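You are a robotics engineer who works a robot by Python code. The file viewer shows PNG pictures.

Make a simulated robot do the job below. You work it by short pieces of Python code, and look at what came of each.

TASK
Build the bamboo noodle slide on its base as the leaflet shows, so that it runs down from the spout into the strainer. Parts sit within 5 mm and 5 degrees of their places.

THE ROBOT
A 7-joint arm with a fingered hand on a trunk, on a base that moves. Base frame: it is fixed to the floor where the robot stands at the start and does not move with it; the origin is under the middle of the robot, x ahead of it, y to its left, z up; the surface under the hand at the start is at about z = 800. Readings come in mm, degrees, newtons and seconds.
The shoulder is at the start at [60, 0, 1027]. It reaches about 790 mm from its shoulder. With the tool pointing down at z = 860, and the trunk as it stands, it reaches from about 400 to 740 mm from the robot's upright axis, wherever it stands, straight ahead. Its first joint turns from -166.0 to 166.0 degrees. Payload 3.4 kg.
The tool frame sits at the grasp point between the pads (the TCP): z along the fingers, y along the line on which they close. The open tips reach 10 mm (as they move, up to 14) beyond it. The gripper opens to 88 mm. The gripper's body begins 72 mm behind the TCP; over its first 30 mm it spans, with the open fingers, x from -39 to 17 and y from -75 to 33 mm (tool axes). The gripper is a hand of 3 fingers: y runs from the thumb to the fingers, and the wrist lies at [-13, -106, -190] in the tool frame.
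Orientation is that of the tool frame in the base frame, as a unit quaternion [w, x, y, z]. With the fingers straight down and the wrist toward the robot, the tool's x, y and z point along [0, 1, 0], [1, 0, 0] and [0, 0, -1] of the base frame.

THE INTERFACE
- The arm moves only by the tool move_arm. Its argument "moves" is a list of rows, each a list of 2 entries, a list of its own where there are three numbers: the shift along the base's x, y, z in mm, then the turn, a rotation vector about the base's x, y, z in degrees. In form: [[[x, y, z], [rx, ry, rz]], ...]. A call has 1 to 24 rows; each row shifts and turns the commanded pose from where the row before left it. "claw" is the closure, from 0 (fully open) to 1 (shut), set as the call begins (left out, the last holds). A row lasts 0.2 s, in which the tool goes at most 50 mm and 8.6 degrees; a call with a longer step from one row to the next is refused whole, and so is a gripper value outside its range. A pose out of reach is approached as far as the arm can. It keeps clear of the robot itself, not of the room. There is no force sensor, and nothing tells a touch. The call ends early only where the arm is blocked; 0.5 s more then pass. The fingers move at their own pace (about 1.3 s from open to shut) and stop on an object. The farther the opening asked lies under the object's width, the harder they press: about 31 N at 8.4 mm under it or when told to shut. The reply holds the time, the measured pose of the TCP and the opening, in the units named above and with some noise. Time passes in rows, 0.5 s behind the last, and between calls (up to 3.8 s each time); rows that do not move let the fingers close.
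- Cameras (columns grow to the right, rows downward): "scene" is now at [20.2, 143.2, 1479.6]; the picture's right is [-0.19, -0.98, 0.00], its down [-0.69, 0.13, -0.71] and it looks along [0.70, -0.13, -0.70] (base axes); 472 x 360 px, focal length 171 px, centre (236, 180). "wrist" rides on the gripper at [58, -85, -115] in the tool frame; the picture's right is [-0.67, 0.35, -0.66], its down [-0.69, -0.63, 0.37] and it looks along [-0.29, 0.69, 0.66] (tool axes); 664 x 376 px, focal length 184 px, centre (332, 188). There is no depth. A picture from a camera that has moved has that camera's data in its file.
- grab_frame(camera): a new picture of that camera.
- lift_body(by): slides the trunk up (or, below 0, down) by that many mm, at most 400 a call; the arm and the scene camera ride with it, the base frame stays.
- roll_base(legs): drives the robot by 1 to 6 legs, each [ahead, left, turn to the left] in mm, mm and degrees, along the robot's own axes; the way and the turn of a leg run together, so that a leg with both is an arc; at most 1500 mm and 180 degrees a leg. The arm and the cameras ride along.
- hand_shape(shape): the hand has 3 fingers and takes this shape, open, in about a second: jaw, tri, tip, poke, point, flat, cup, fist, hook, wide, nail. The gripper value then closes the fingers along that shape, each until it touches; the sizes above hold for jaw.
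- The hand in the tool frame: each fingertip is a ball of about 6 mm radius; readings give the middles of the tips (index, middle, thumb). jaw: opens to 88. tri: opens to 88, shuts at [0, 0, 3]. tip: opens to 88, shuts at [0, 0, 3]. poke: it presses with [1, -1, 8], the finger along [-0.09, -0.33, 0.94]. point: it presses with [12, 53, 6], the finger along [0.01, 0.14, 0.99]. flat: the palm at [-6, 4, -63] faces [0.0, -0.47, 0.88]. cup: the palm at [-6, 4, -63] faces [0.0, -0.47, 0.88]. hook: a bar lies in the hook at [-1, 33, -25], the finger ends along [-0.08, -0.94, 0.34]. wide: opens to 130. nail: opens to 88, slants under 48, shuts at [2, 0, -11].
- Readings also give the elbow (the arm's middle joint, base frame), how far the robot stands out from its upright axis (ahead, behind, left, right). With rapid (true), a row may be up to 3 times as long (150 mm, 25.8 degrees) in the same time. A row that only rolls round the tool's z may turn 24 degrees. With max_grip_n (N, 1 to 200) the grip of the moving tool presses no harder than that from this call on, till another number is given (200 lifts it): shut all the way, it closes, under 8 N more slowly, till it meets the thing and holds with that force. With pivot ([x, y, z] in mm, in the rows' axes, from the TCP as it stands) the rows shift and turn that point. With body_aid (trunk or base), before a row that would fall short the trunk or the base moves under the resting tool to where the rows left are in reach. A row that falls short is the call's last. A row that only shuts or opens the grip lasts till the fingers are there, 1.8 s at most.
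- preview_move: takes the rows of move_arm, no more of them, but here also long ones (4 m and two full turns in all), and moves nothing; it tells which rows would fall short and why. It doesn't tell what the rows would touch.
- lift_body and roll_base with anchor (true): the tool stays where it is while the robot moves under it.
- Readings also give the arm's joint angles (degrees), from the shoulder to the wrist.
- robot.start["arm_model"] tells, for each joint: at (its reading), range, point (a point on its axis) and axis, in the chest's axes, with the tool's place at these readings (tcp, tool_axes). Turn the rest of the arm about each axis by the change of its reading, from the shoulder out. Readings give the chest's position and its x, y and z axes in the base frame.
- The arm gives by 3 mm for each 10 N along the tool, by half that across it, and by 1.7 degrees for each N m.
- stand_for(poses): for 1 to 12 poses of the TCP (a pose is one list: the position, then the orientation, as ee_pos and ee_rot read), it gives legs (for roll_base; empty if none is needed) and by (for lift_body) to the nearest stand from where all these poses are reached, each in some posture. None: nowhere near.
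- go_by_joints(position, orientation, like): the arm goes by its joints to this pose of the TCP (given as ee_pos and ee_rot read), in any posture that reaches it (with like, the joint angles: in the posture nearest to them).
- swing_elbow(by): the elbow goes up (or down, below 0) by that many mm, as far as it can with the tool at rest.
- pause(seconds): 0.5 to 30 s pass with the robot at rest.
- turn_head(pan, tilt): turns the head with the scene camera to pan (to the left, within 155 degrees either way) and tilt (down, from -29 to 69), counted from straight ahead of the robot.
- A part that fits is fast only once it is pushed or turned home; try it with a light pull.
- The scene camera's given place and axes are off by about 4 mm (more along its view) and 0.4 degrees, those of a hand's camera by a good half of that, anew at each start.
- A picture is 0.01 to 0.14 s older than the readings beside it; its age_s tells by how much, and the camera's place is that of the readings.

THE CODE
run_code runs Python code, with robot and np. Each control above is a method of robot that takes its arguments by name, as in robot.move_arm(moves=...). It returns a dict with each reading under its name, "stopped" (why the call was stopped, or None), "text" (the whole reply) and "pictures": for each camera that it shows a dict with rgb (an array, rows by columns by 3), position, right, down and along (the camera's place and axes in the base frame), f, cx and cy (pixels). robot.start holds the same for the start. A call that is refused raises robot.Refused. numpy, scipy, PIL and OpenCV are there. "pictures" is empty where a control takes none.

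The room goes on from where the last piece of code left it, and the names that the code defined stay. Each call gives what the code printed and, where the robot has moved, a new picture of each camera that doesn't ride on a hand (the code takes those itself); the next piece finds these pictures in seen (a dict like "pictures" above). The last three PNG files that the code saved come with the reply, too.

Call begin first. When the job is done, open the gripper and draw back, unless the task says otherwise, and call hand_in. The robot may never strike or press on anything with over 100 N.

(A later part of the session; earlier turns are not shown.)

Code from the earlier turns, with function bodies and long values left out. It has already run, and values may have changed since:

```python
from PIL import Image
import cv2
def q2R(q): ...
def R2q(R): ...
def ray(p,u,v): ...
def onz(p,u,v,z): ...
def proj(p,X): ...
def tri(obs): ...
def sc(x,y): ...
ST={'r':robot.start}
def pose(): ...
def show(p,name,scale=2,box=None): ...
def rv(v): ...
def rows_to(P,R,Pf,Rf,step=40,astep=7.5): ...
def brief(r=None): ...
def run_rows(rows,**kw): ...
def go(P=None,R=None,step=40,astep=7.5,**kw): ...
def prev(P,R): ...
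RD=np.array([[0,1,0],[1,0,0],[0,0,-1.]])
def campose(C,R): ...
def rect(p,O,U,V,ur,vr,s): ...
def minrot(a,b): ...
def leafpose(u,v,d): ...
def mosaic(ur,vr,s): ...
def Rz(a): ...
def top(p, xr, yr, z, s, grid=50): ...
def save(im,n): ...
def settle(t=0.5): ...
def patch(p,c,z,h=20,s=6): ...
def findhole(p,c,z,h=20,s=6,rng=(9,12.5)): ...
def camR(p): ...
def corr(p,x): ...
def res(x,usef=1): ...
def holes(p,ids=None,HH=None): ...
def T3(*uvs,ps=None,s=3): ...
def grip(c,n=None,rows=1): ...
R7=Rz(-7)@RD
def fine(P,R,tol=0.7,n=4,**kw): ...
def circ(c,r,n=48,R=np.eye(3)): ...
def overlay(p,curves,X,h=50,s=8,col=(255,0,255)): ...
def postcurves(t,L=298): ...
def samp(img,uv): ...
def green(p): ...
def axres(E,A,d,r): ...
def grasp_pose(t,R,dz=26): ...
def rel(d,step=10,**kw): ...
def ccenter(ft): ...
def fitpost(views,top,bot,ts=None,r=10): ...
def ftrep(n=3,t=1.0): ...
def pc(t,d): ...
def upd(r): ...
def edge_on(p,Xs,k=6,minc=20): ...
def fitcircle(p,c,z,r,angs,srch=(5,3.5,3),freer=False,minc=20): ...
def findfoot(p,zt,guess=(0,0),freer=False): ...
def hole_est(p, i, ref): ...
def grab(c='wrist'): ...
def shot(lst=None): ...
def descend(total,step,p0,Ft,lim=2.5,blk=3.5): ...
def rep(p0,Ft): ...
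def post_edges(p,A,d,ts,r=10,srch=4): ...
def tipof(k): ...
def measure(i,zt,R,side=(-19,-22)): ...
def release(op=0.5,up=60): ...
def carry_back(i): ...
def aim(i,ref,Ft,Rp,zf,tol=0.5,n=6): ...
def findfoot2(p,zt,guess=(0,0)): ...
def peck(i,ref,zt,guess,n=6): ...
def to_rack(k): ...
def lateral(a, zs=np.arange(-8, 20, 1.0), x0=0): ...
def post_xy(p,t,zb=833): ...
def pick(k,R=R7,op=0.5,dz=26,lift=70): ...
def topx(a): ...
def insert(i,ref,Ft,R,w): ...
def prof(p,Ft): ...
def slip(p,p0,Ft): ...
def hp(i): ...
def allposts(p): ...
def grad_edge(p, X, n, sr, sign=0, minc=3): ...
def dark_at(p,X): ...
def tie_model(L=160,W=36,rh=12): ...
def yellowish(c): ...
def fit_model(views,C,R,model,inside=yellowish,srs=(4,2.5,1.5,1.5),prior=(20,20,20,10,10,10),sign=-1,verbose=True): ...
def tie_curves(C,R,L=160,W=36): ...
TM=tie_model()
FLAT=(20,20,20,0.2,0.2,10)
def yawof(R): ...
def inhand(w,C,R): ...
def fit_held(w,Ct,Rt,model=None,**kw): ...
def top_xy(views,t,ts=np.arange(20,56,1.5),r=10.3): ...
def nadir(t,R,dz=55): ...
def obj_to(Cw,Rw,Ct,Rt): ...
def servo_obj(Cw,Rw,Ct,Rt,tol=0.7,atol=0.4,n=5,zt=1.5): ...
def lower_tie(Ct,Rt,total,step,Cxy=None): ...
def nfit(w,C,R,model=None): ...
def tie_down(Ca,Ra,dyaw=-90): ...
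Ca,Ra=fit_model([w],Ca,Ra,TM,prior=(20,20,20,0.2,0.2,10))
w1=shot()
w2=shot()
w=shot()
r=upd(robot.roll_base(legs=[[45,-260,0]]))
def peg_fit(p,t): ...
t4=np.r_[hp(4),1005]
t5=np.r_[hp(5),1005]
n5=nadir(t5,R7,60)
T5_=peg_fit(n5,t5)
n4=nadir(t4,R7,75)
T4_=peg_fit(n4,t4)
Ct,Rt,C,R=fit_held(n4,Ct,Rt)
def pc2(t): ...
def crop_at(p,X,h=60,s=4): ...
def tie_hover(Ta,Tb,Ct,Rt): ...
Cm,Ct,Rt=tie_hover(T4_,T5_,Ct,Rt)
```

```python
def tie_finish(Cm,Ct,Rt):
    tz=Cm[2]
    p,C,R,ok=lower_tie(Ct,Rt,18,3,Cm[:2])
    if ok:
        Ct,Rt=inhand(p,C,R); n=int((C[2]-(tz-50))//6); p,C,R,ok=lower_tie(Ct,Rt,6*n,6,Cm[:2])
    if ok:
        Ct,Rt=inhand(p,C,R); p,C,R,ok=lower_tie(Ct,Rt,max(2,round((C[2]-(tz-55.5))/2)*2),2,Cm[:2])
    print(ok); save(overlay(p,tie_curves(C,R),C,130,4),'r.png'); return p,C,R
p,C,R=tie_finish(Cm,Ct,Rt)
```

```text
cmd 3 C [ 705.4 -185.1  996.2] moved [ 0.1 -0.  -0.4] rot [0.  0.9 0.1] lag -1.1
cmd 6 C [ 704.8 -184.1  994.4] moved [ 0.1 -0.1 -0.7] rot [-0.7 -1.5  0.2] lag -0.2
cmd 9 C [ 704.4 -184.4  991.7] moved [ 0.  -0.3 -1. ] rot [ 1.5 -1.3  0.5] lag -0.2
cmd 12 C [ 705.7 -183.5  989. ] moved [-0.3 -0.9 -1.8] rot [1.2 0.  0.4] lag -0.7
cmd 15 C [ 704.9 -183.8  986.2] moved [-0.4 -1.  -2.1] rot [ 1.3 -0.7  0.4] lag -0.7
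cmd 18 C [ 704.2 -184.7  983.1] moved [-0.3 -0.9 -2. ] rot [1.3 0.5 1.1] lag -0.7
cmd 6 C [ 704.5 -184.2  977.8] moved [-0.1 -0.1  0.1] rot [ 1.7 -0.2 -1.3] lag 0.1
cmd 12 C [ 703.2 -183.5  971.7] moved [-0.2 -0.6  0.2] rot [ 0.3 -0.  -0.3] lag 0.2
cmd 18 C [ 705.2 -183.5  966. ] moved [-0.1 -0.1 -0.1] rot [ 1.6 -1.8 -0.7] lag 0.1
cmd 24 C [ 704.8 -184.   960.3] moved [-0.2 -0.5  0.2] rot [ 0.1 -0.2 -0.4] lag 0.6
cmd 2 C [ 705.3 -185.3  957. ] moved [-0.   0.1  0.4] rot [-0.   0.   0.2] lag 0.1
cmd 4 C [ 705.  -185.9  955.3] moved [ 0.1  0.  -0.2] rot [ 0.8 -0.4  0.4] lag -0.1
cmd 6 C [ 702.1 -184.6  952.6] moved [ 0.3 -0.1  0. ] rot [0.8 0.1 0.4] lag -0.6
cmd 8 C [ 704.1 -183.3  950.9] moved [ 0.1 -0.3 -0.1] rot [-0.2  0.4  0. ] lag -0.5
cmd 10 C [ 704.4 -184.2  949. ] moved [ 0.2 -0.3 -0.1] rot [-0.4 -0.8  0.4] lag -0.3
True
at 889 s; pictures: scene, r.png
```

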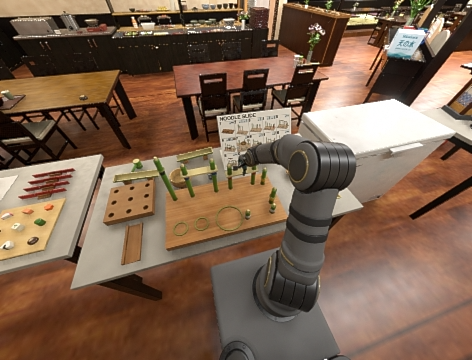

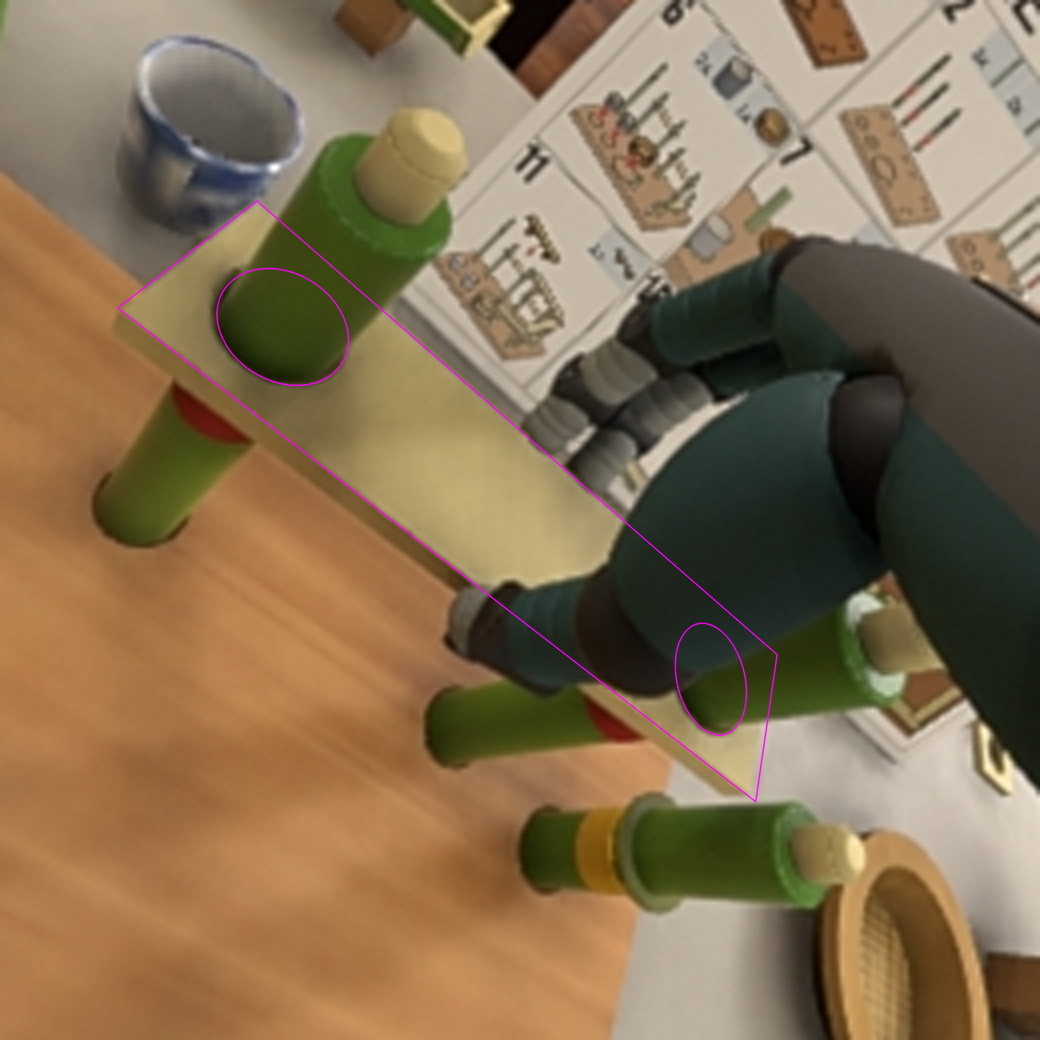

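```python
grip(0.55); grip(0.4); w=shot(); C1,R1=fit_model([w],C,Rz(82.7),TM)
rel([0,0,90],15); go([620,-200,1130],R7)
r=upd(robot.roll_base(legs=[[0,-430,0]])); brief()
upd(robot.turn_head(pan=-15,tilt=48))
P=pose()[0]
go([650,-640,1130],R7); V=[]; shot(V); 
go([700,-760,1100],Rz(20)@RD); shot(V); brief()
go([560,-450,1130],Rz(20)@RD); shot(V); sD=grab('scene')
save(top(V[0],(330,1080),(-950,-300),806,1.6),'a.png'); save(top(V[1],(330,1080),(-950,-300),806,1.6),'b.png'); show(sD,'c.png',2.5)
```

```text
fit [ 705.3 -185.5  948.2] rot [-0.7  0.3 82.2] n [84] med res 0.14
t 898.0 pos [ 569.1 -633.8 1130. ] q [-0.002, 0.751, 0.661, 0.001] w 52.8 J [ 65.3 -12.   46.5 111.3  27.3  43.9 -30.6] elb [ 186.2 -492.2 1357.5] base [115.9, -518.7, -7.1] chestz 1096.5
t 903.2 pos [ 699.7 -761.  1100.2] q [-0.001, 0.573, 0.82, 0.001] w 52.8 J [ 48.5  52.2  54.3  47.6 -15.6  65.9 -43.1] elb [ 321.1 -690.7 1239.6] base [115.9, -518.8, -7.1] chestz 1096.7
at 906 s; pictures: scene, a.png, b.png, c.png
```

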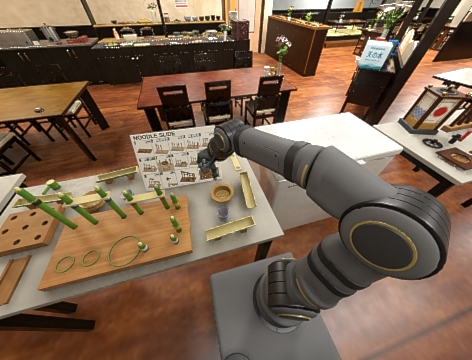

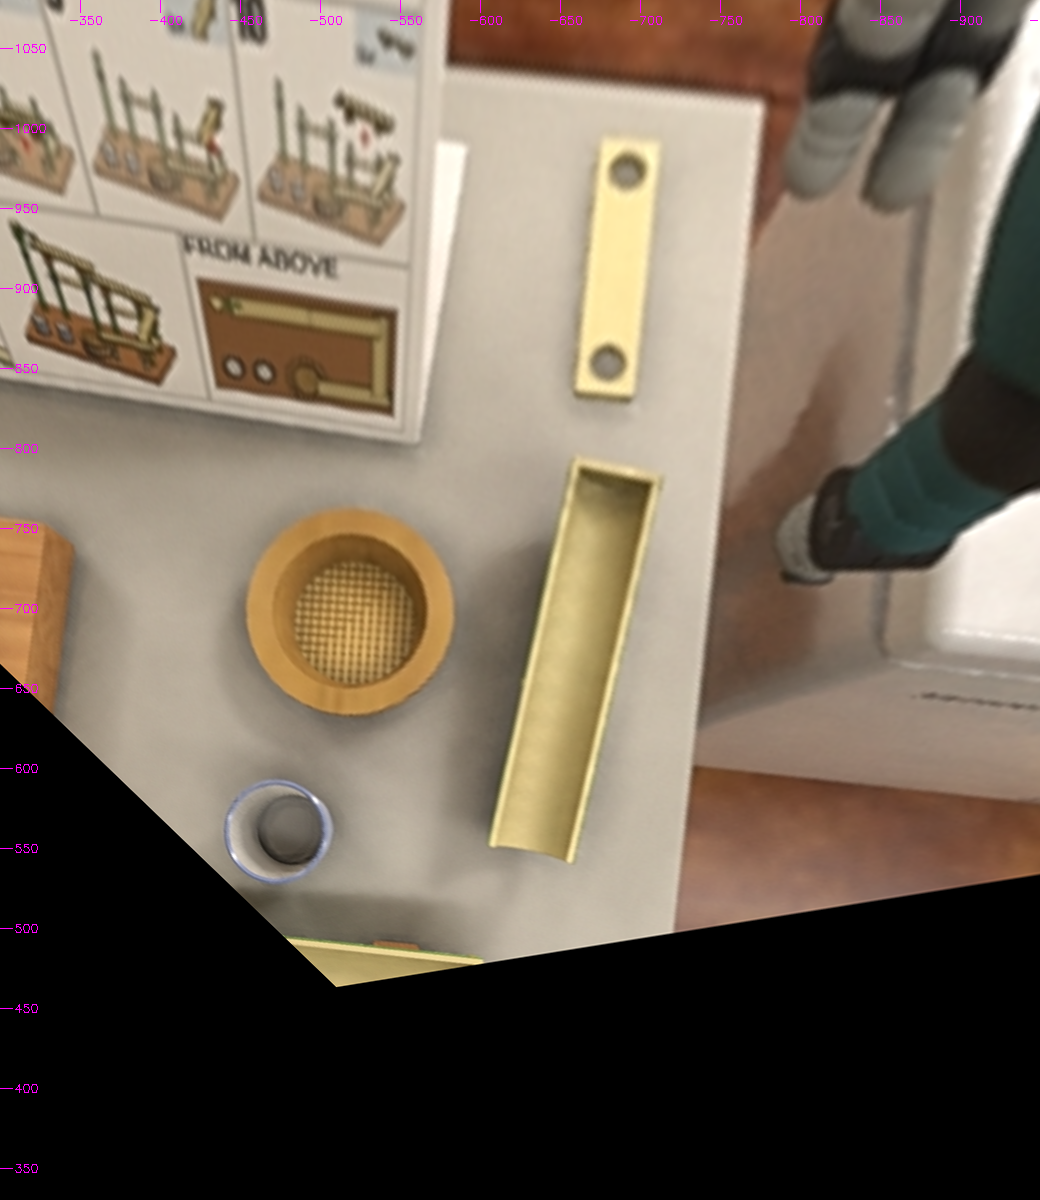

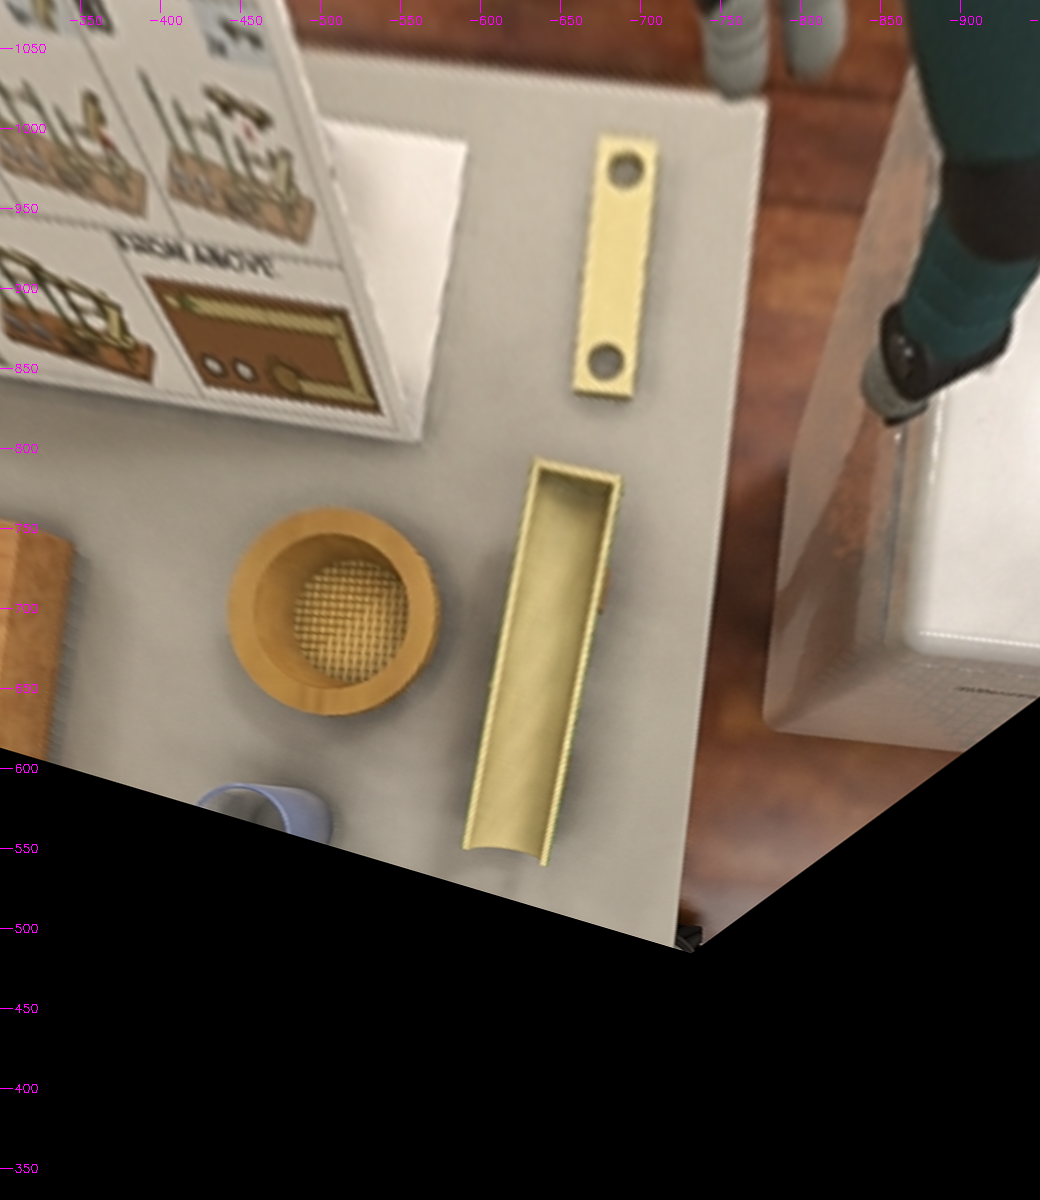

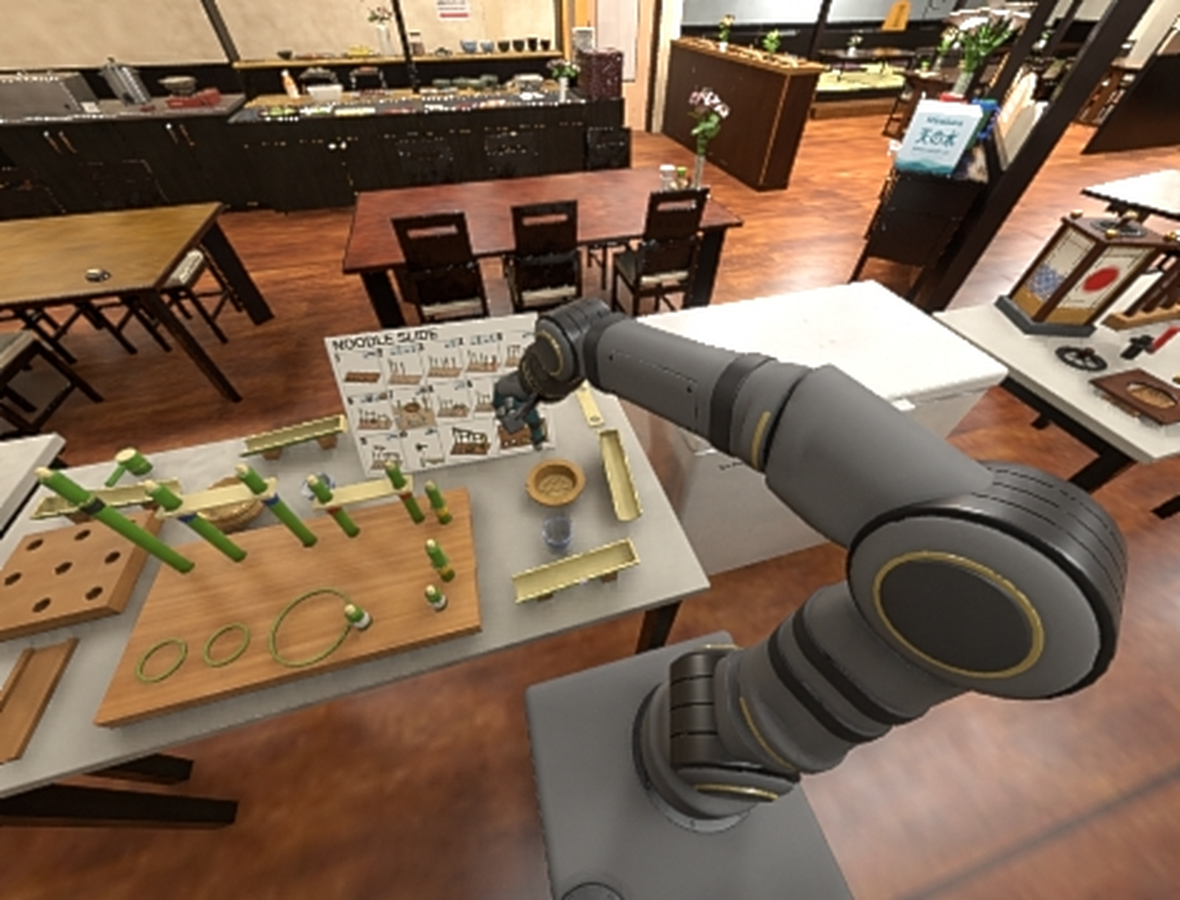

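```python
def rp(p,u,v,xr=(330,1080),yr=(-950,-300),z=806,s=1.6): return proj(p,np.array([xr[1]-v/s,yr[1]-u/s,z]))
print('freezer floor corner',onz(V[1],*rp(V[1],766,728),0),onz(V[1],*rp(V[1],960,751),0),onz(V[0],*rp(V[0],700,768),0),onz(V[0],*rp(V[0],1035,801),0))
print('freezer top',tri([(V[0],*rp(V[0],930,652)),(V[1],*rp(V[1],908,645))]))
print('scene floor',onz(sD,708/2.5,575/2.5,0),onz(sD,828/2.5,538/2.5,0),'corner',onz(sD,709/2.5,584/2.5,803))
go([520,-700,1130],Rz(-30)@rv([0,25,0])@RD); w=shot(); show(w,'w.png',2); brief()
upd(robot.turn_head(pan=-75,tilt=55)); sE=grab('scene'); show(sE,'a.png',2.5)
upd(robot.turn_head(pan=-140,tilt=50)); sF=grab('scene'); show(sF,'b.png',2)
upd(robot.turn_head(pan=-15,tilt=50))
```

```text
freezer floor corner [ 675.2 -865.5    0. ] [  632.5 -1225.3     0. ] [  647.2 -1045.7     0. ] [  588.8 -1638.1     0. ]
freezer top (array([ 667.4, -856. ,  841.6]), [array([ 0.4, -1.3]), array([-1.5,  1.6])])
scene floor [  664.9 -1083.2     0. ] [  619.3 -1627.5     0. ] corner [ 380.  -711.8  803. ]
t 909.5 pos [ 520.7 -697.6 1129.7] q [-0.188, 0.845, 0.489, -0.108] w 52.8 J [136.3 -16.9 103.1  91.9  19.1  72.8 -12. ] elb [ 259.7 -505.7 1344.2] base [115.9, -518.8, -7.1] chestz 1097.4
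at 915 s; pictures: scene, w.png, a.png, b.png
```

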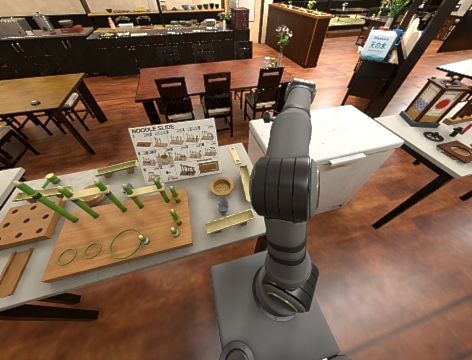

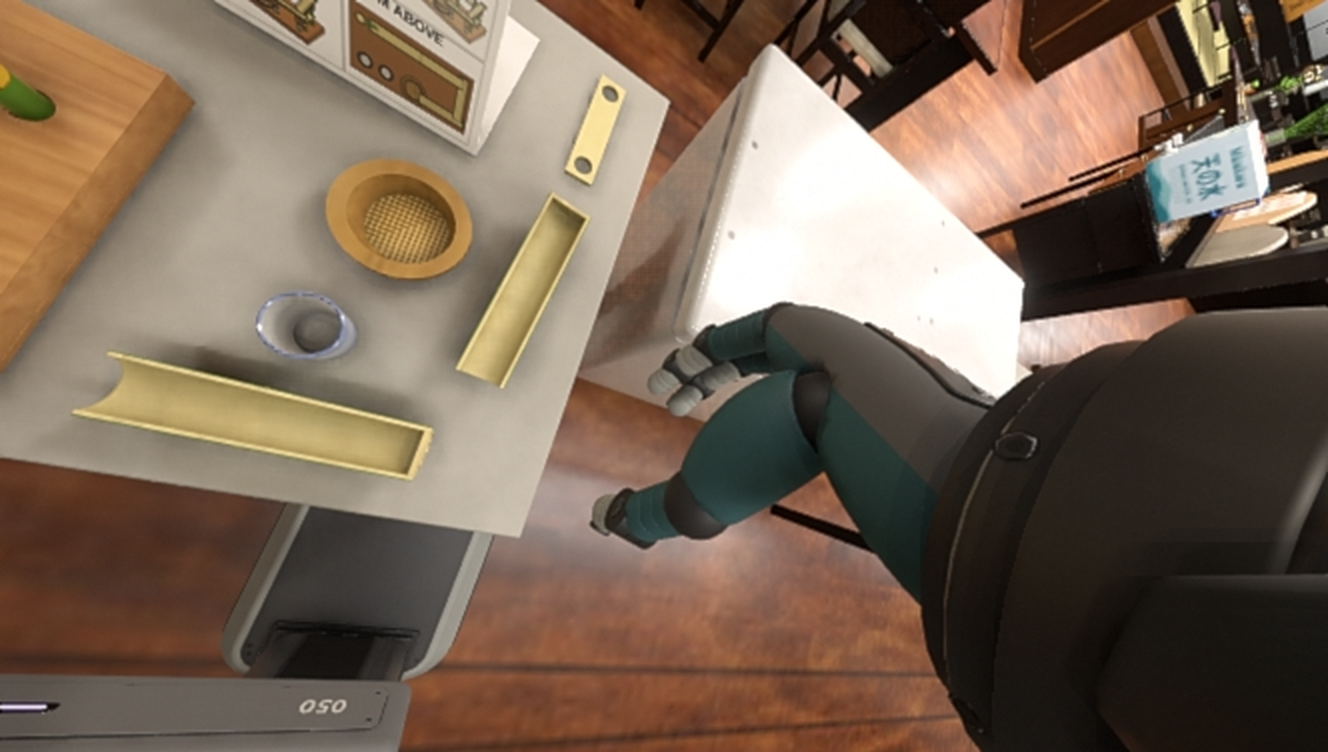

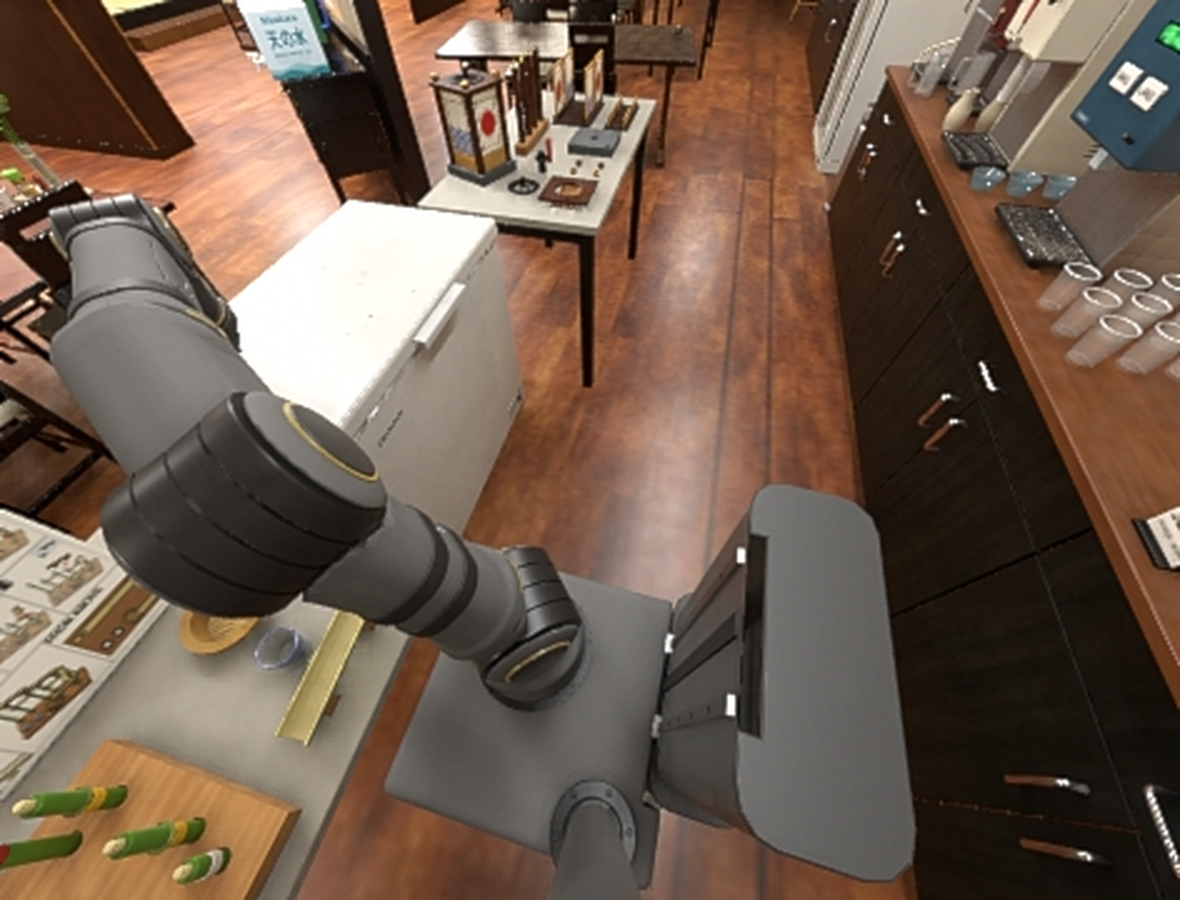

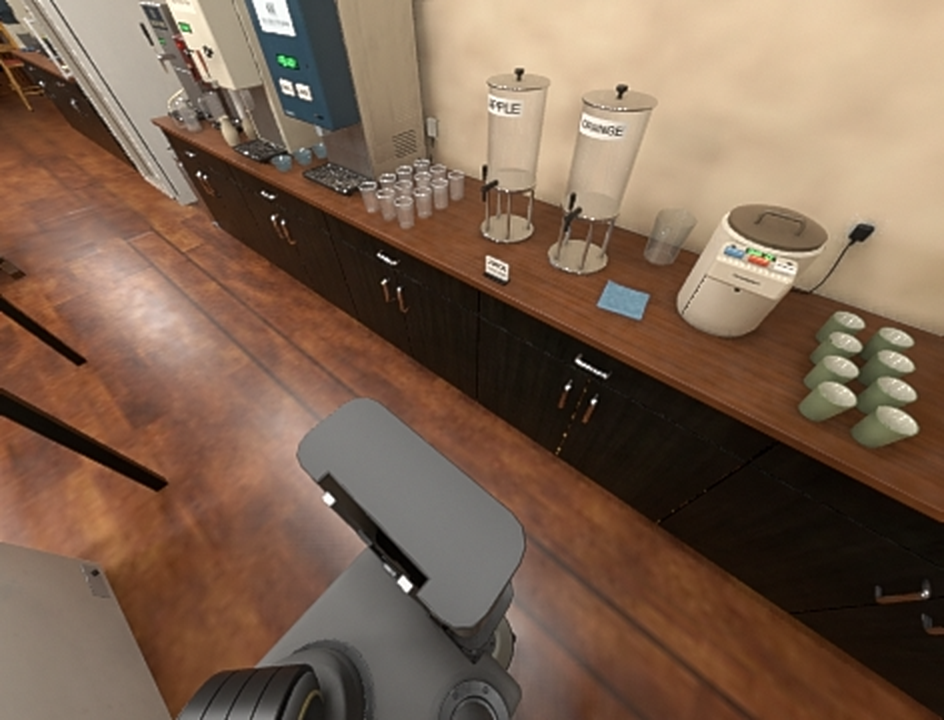

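```python
go([560,-560,1150],R7)
def base_to(x,y,h=-6.9):
    bx,by,bh=ST['r']['robot x, y, heading']; d=Rz(-bh)[:2,:2]@np.array([x-bx,y-by])
    legs=[[float(d[0]),float(d[1]),0]]
    if abs(h-bh)>1.5: legs.append([0,0,float(h-bh)])
    r=upd(robot.roll_base(legs=legs)); print('base',r['robot x, y, heading'],'tcp',r['ee_pos']); return r
base_to(65,-940); base_to(250,-962); base_to(355,-975)
upd(robot.lift_body(by=-40)); brief()
R84=Rz(84.5)@RD
print(prev([800,-800,1100],R84)); print(prev([913,-684,811],R84))
upd(robot.turn_head(pan=20,tilt=55))
```

```text
go err [ 0.4 -3.1 -0.8] 0.2
base [63.7, -934.7, -6.6] tcp [510.9, -977.5, 1149.5]
base [253.3, -963.5, -7.0] tcp [698.7, -1006.3, 1149.6]
base [353.1, -976.3, -6.7] tcp [800.3, -1016.9, 1149.5]
t 924.4 pos [  799.3 -1017.8  1111.3] q [0.001, 0.748, 0.663, 0.001] w 52.8 J [ 68.4 -27.3  51.9 113.9  38.4  50.4 -28.9] elb [ 413.2 -880.1 1298.3] base [353.0, -976.3, -6.7] chestz 1057.5
every row is in reach
fingertips at the last pose, as now bent (base frame): [[797.0, -766.0, 1095.0], [811.0, -769.0, 1095.0], [798.0, -833.0, 1096.0]]
every row is in reach
fingertips at the last pose, as now bent (base frame): [[910.0, -650.0, 805.0], [924.0, -653.0, 805.0], [910.0, -717.0, 806.0]]
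at 926 s; pictures: scene
```

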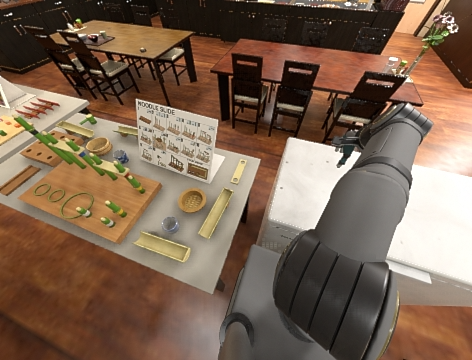

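```python
go([830,-780,1080],R84); go([913,-690,950],R84,step=25); go([913,-684,880],R84,step=20,claw=0.44); brief()
w=shot(); Cc,Rc=fit_model([w],[913,-684,808],Rz(174.5),TM,prior=FLAT,srs=(8,6,4,2.5,1.5)); print(nfit(w,Cc,Rc))
save(overlay(w,tie_curves(Cc,Rc),Cc,130,4),'r.png')
```

```text
t 933.4 pos [ 914.5 -684.4  878. ] q [0.0, 0.048, 0.999, -0.002] w 49.2 J [ -6.9  66.5  45.1  54.9  -8.5  50.9 -64.1] elb [ 659.9 -958.1 1138.2] base [353.0, -976.3, -6.7] chestz 1057.9
fit [ 914.  -684.3  808.1] rot [  0.  -0. 174.] n [131] med res 0.22
131
at 934 s; pictures: scene, r.png
```

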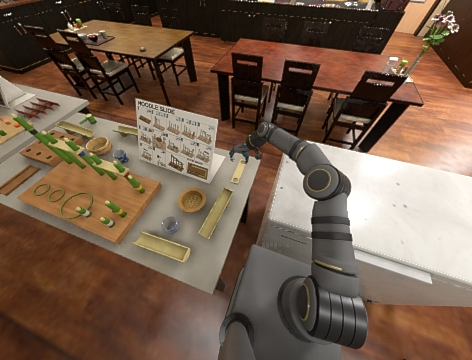

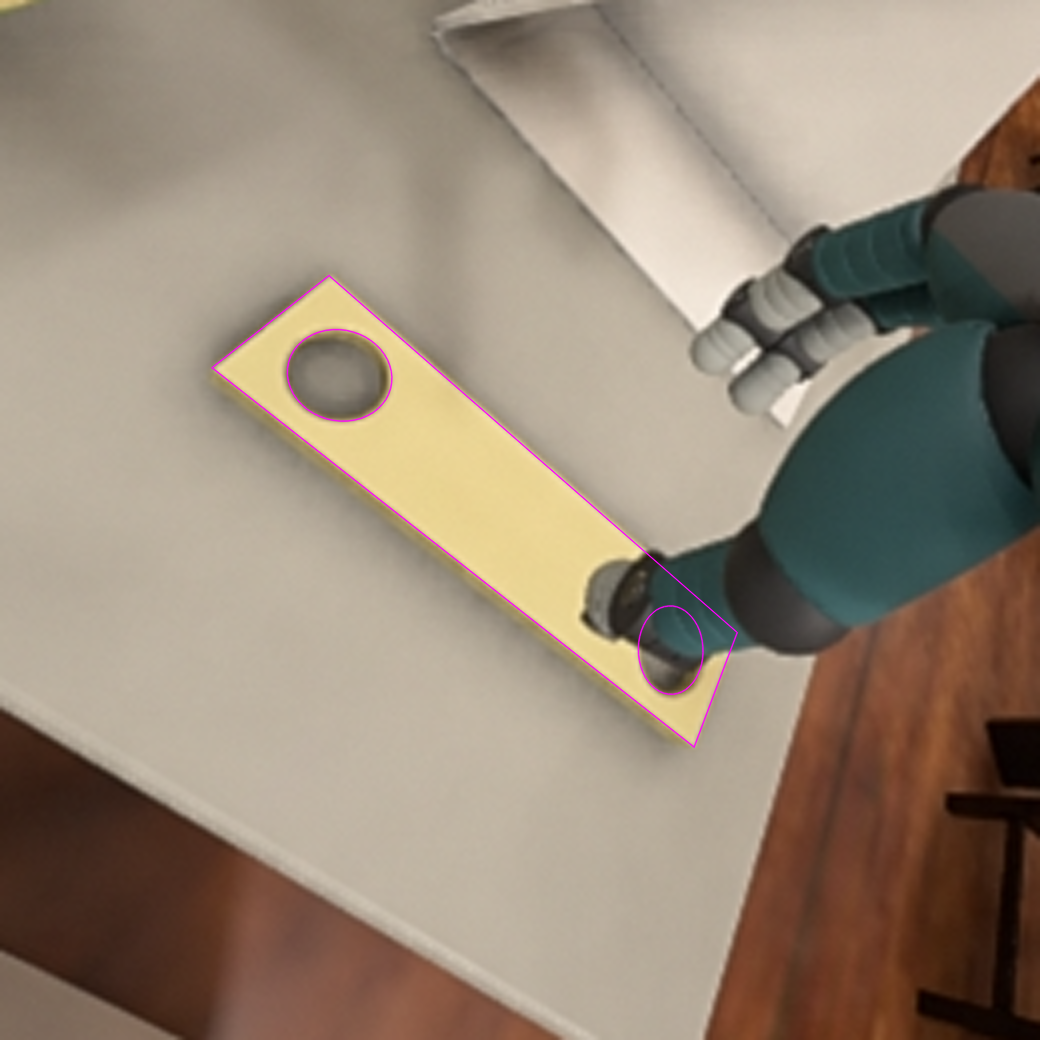

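```python
Cc,Rc=tie_down(Cc,Rc); w=shot(); Cc,Rc=fit_model([w],Cc,Rc,TM,prior=(20,20,20,0.2,0.2,10)); print(w['P'])
rel([0,0,0.8]); r=settle(); print(r['ee_pos'],r['fingertips'])
grip(0.65,rows=3); r=settle(); print(r['ee_pos'],r['grip_width'],r['fingertips'])
Ct,Rt=inhand(w,Cc,Rc)
rel([0,0,10],2.5); w1=shot(); Ct,Rt,C,R=fit_held(w1,Ct,Rt); print(ST['r']['grip_width'],ST['r']['fingertips'])
run_rows([[[0,0,6],[0,0,0]],[[0,0,-6],[0,0,0]]]*2); settle(2); w2=shot(); Ct,Rt,C,R=fit_held(w2,Ct,Rt); print(ST['r']['grip_width'],nfit(w2,C,R))
save(overlay(w2,tie_curves(C,R),C,130,4),'r.png')
```

```text
fit [ 913.5 -682.6  807.9] rot [ -0.  -0. 174.] n [119] med res 0.17
fit [ 913.2 -682.7  807.3] rot [ -0.   -0.1 174. ] n [120] med res 0.18
err [-1.3  0.4 -5.4]
fit [ 913.1 -683.9  807.9] rot [ -0.   -0.1 174. ] n [120] med res 0.20
err [ 0.  -0.4 -1.3]
cmd 815.6 [913.1, -682.8, 814.8] [[6.9, 30.9, 3.0], [-7.0, 31.1, 3.4], [-0.2, -30.4, 3.0]]
cmd 814.0 [912.1, -683.9, 813.3] [[6.9, 30.9, 3.0], [-7.0, 31.1, 3.4], [-0.2, -30.4, 3.0]]
cmd 812.4 [912.7, -684.3, 810.9] [[6.9, 30.9, 3.0], [-7.0, 31.1, 3.4], [-0.2, -30.4, 3.0]]
cmd 810.8 [913.3, -683.5, 810.9] [[6.9, 30.9, 3.0], [-7.0, 31.1, 3.4], [-0.2, -30.4, 3.0]]
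cmd 809.2 [913.6, -682.7, 810.5] [[6.9, 30.9, 3.0], [-8.2, 29.8, 2.7], [-0.2, -30.4, 3.0]]
cmd 807.6 [914.4, -681.8, 810.7] [[7.2, 30.6, 3.1], [-7.0, 30.9, 3.3], [0.1, -31.2, 2.7]]
fit [ 912.7 -682.3  809.7] rot [ -0.   -0.1 174.1] n [123] med res 0.22
[ 912.8 -681.4  811.6]
[914.1, -682.2, 810.5] [[7.2, 30.6, 3.1], [-7.0, 30.9, 3.3], [0.0, -30.8, 2.7]]
[912.5, -682.4, 810.5] 31.3 [[7.4, 19.0, 3.5], [-6.6, 19.3, 2.2], [0.1, -24.9, 1.7]]
held at [-0.  -0.5  2.9] world [ 914.3 -683.4  813.4] rot [-0.2  3.5] yaw 173.4
30.3 [[7.2, 19.6, 2.9], [-6.6, 19.3, 2.2], [-0.4, -25.1, 3.2]]
held at [-0.1 -0.7  3.5] world [ 913.9 -685.   815.1] rot [-0.5  1.3] yaw 173.2
29.6 125
at 957 s; pictures: scene, r.png
```

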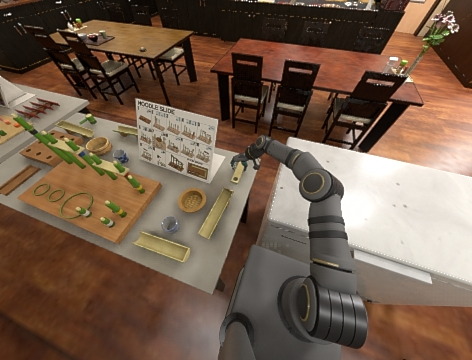

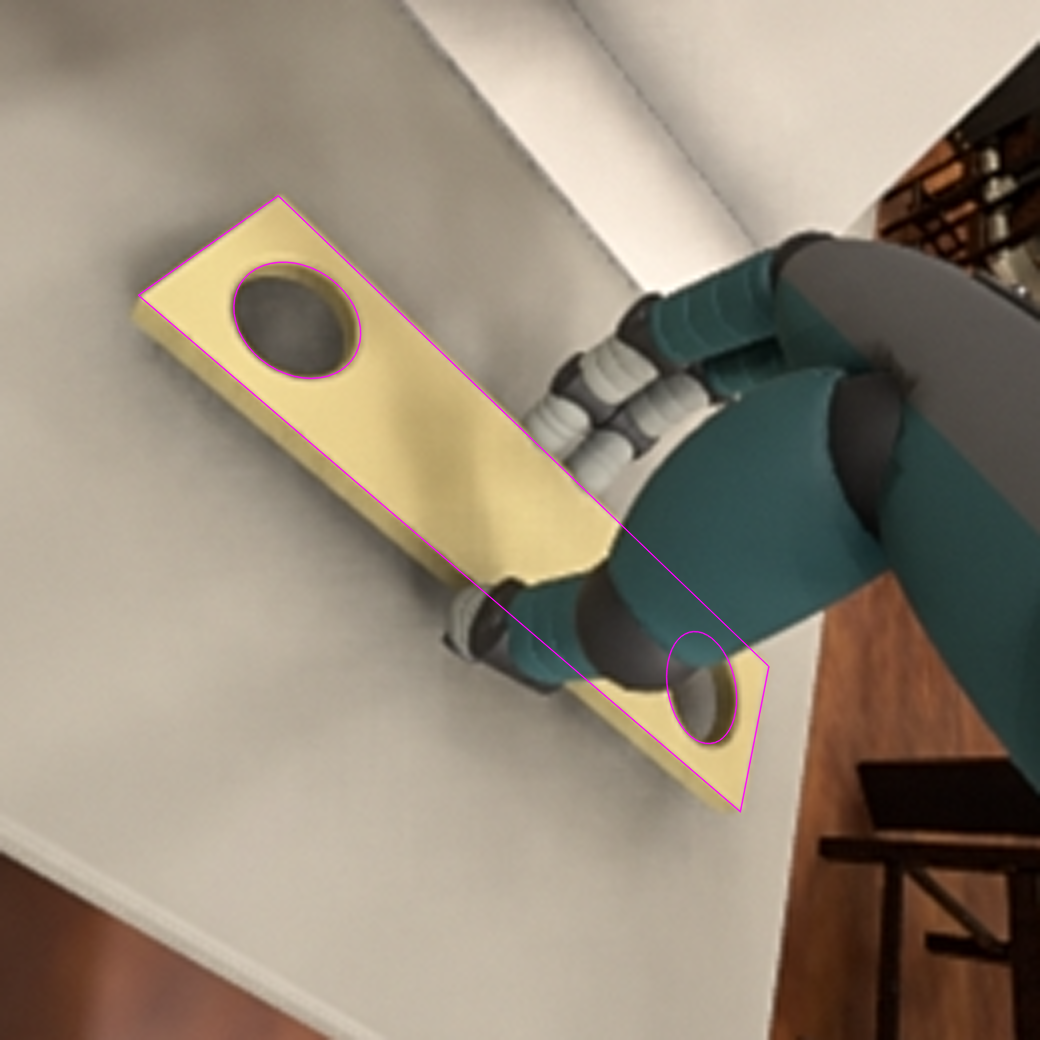

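```python
settle(3); w=shot(); Ct,Rt,C,R=fit_held(w,Ct,Rt)
rel([0,0,130],12); w=shot(); Ct,Rt,C,R=fit_held(w,Ct,Rt)
go([760,-670,970],R84,step=20); go([580,-620,970],R84,step=20); brief()
w=shot(); Ct,Rt,C,R=fit_held(w,Ct,Rt)
def base_to(x,y,h=-6.9,anchor=False):
    bx,by,bh=ST['r']['robot x, y, heading']; d=Rz(-bh)[:2,:2]@np.array([x-bx,y-by])
    legs=[[float(d[0]),float(d[1]),0]]
    if abs(h-bh)>1.5: legs.append([0,0,float(h-bh)])
    kw=dict(anchor=True) if anchor else {}
    r=upd(robot.roll_base(legs=legs,**kw)); print('base',r['robot x, y, heading'],'tcp',r['ee_pos'],r['joint angles']); return r
base_to(75,-940,anchor=True)
w=shot(); Ct,Rt,C,R=fit_held(w,Ct,Rt)
```

```text
held at [-0.2 -0.6  3.5] world [ 914.  -684.9  815.1] rot [-0.3  3.2] yaw 173.6
held at [-0.5 -1.6  2.7] world [ 913.1 -684.5  945.2] rot [0.4 2.7] yaw 173.9
t 969.1 pos [ 580.4 -622.4  970.6] q [0.001, 0.048, 0.999, -0.001] w 30.6 J [ 25.2   9.7  91.3 126.2  18.2  21.8 -42.9] elb [ 466.2 -978.1 1312.1] base [353.0, -976.3, -6.7] chestz 1057.5
held at [-0.5 -1.3  3.2] world [ 579.4 -623.7  967.7] rot [-1.1  1. ] yaw 173.4
base [66.6, -936.8, -6.8] tcp [573.4, -621.6, 971.7] [-3.9, 49.6, 49.5, 69.7, -6.4, 50.5, -54.2]
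held at [-0.5 -1.   3.5] world [ 573.7 -621.5  967.7] rot [-1.4  1.1] yaw 173.3
at 976 s; pictures: scene
```

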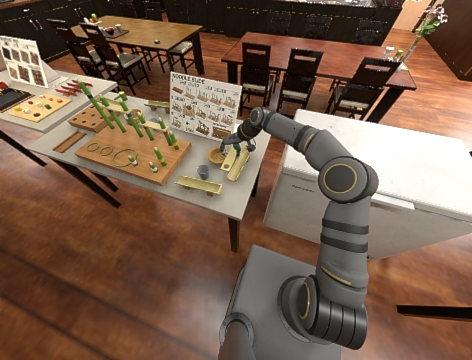

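```python
base_to(120,-600,anchor=True); upd(robot.lift_body(by=40))
go([600,-420,1050],R84,step=25)
base_to(172,-400,anchor=True)
R83=Rz(83)@RD
t6=np.r_[hp(6),953]; t7=np.r_[hp(7),953]
go([610,-300,1060],R83,step=25)
n7=nadir(t7,R83,95); T7_=peg_fit(n7,t7)
n6=nadir(t6,R83,100); T6_=peg_fit(n6,t6); brief()
print(np.linalg.norm(T7_-T6_),np.degrees(np.arctan2(*(T7_-T6_)[1::-1])))
Ct,Rt,C,R=fit_held(n7,Ct,Rt)
save(np.vstack([np.hstack([overlay(v,pc2(t),t-[0,0,30],45,5) for v in (n6,n7)]) for t in(T6_,T7_)]),'r.png')
```

```text
base [121.4, -597.4, -6.8] tcp [572.9, -613.1, 971.0] [58.7, 36.8, 63.3, 98.8, 5.1, 64.1, -94.0]
go err [-1.1  3.5  0.5] 0.2
base [176.5, -396.9, -7.0] tcp [599.2, -416.9, 1050.4] [67.5, 28.4, 69.1, 102.0, 11.4, 68.9, -96.1]
peg [ 557.7 -275.9] r 5.87 36 sd 0.10 cam off [-1.9 -1.4]
peg [ 676.8 -292.7] r 5.96 36 sd 0.07 cam off [-0.8 -1.2]
t 997.5 pos [ 743.9 -215.5 1053.1] q [-0.001, 0.063, 0.998, 0.0] w 30.5 J [  8.   51.8  49.7  55.6  -3.4  68.2 -66.1] elb [ 450.1 -431.7 1238.1] base [176.5, -397.0, -7.0] chestz 1095.0
120.37610018518514 171.9647033306243
held at [-0.5 -1.3  3.6] world [ 624.3 -201.  1044.7] rot [-2.1  2.1] yaw 171.7
at 997 s; pictures: scene, r.png
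```

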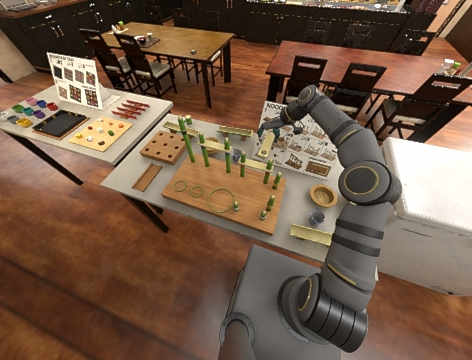

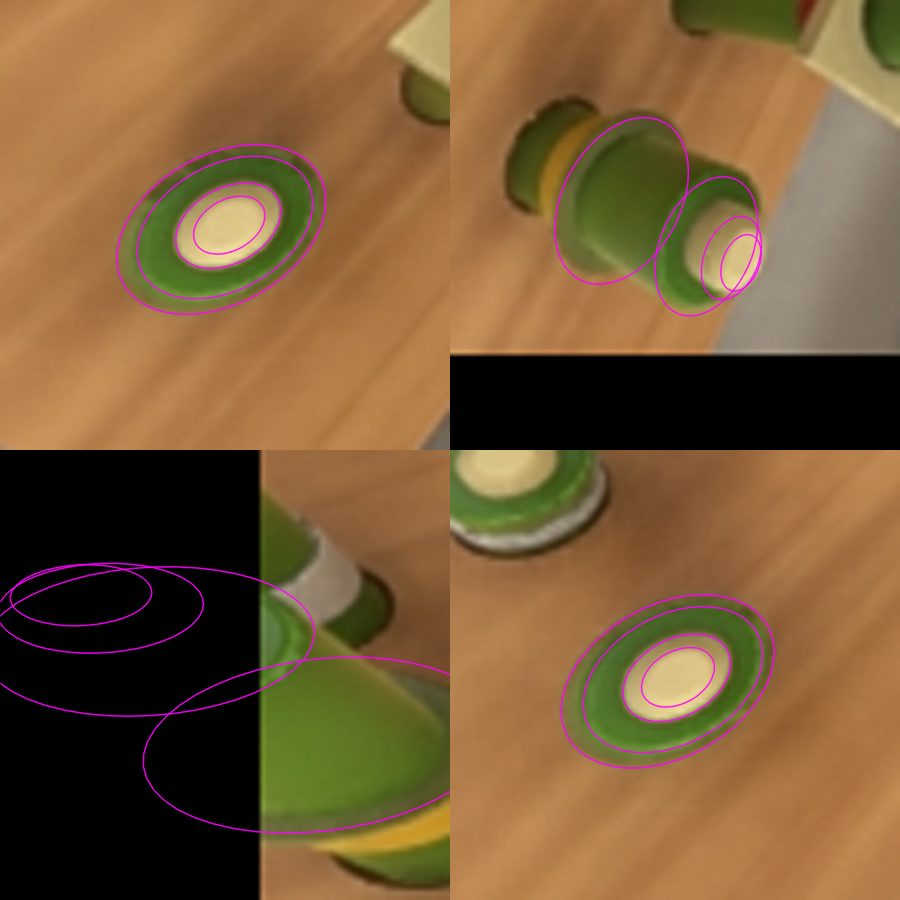

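```python
T6_[1]+=0.9
go([617,-284,1055],R83,step=25)
Cm,Ct,Rt=tie_hover(T7_,T6_,Ct,Rt)
```

```text
held at [-0.6 -3.2  3.6] world [ 617.  -284.5  969.6] rot [-10.6  -0.4] yaw 172.6
 servo [ 0.2  0.6 -4.6] [-10.6, 1.03, -0.22]
Traceback (most recent call last):
  File "code89", line 4, in <module>
    Cm,Ct,Rt=tie_hover(T7_,T6_,Ct,Rt)
             ~~~~~~~~~^^^^^^^^^^^^^^^
  File "code80", line 11, in tie_hover
    p=servo_obj(np.r_[Cm[:2],tz+12],Rw,Ct,Rt,tol=1.5,n=3)
  File "code71", line 9, in servo_obj
    if it<n-1: upd(robot.move_arm(moves=[[(e*0.85).tolist(),(ea*0.85).tolist()]],pivot=(p['R']@Ct).tolist()))
                   ~~~~~~~~~~~~~~^^^^^^^^^^^^^^^^^^^^^^^^^^^^^^^^^^^^^^^^^^^^^^^^^^^^^^^^^^^^^^^^^^^^^^^^^^^
Refused: row 1 steps farther than a row can; nothing moved
at 1003 s; pictures: scene
```

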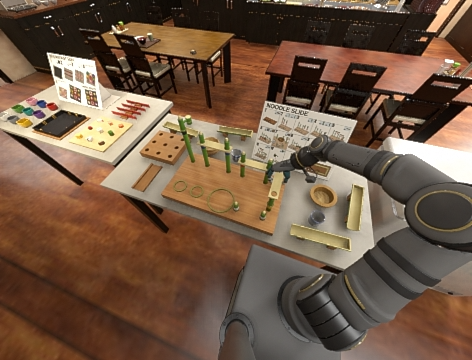

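```python
w=shot(); r=ST['r']; print(r['grip_width'],r['fingertips'])
c1,r1,C,R=fit_held(w,Ct,Rt); c2,r2,C2,R2=fit_held(w,np.array([-0.5,-1.2,3.4]),w['R'].T@Rz(172.6))
save(np.hstack([overlay(w,tie_curves(C,R),C,110,3.5),crop_at(w2,w2['P'],110,3.5)]),'r.png')
```

```text
30.5 [[7.0, 20.0, 2.4], [-7.0, 19.8, 4.2], [0.3, -25.5, 2.8]]
held at [-0.6 -3.1  3.8] world [ 617.  -284.3  969.4] rot [-11.   -0.3] yaw 172.6
held at [-0.6 -3.1  3.8] world [ 617.1 -284.3  969.4] rot [-11.   -0.3] yaw 172.6
at 1004 s; pictures: scene, r.png
```

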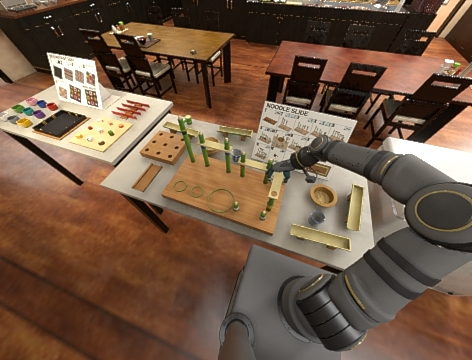

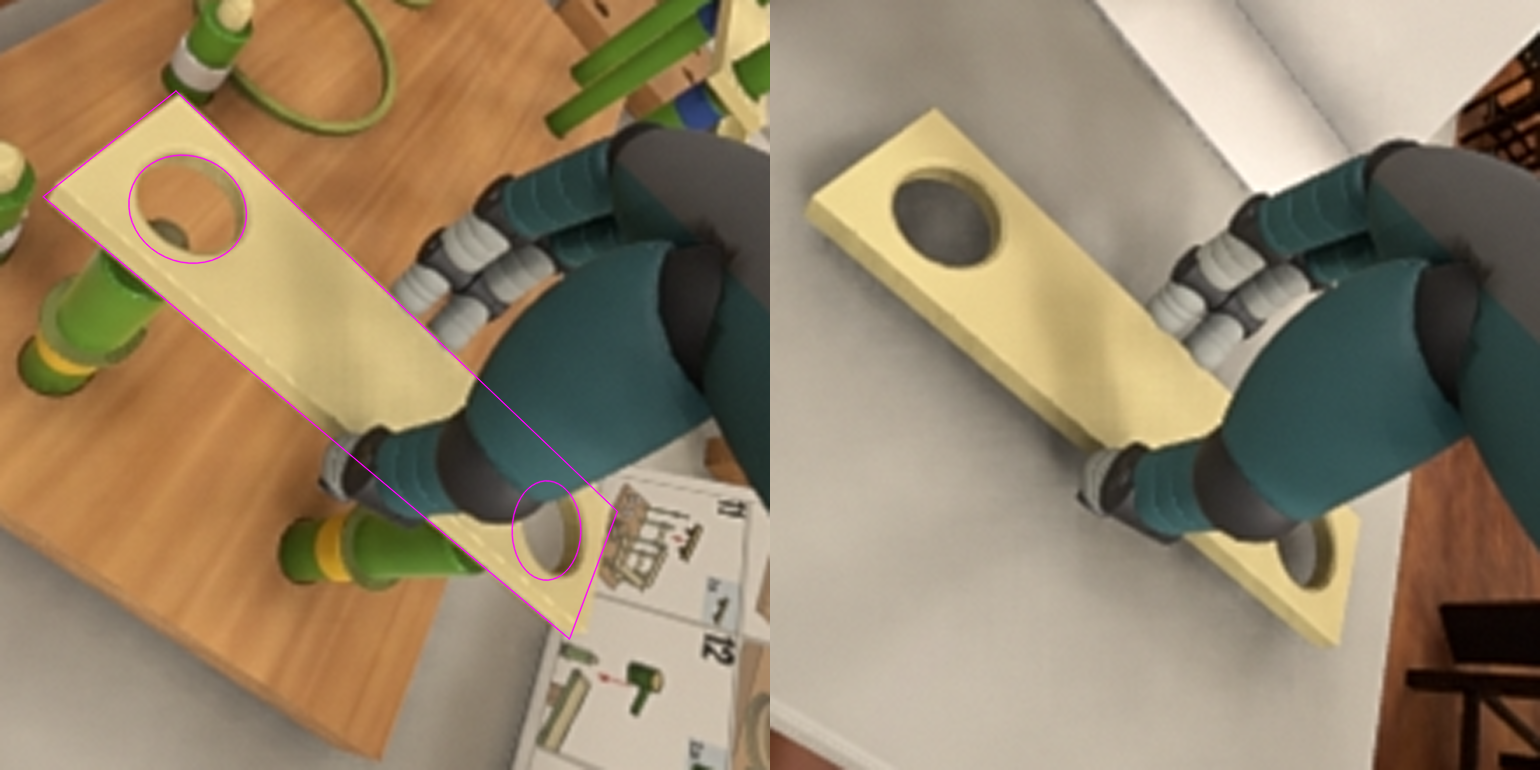

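```python
TM0=tie_model(); M_,N_=TM0[0].copy(),TM0[1].copy(); m=(np.abs(M_[:,1]-18)<1e-6)&(N_[:,1]==1); M_[m,2]=-6; TM=(M_,N_)
c2,r2,C2,R2=fit_held(w2,np.array([-0.5,-1.2,3.4]),w2['R'].T@Rz(173.5))
c2,r2,C2,R2=fit_held(n7,np.array([-0.5,-1.2,3.4]),n7['R'].T@Rz(172))
Ct,Rt,C2,R2=fit_held(w,np.array([-0.5,-1.2,3.4]),w['R'].T@Rz(172.6))
save(overlay(w,tie_curves(C2,R2),C2,130,4),'r.png')
```

```text
held at [-0.2 -1.7  2.8] world [ 913.9 -686.   815.8] rot [-1.5  0.7] yaw 173.6
held at [-0.5 -1.8  3.3] world [ 624.2 -201.5 1045. ] rot [-3.5  1.8] yaw 172.0
held at [-0.7 -2.1  2.5] world [ 617.4 -283.3  970.7] rot [-0.5 -0.4] yaw 172.8
at 1004 s; pictures: r.png
```

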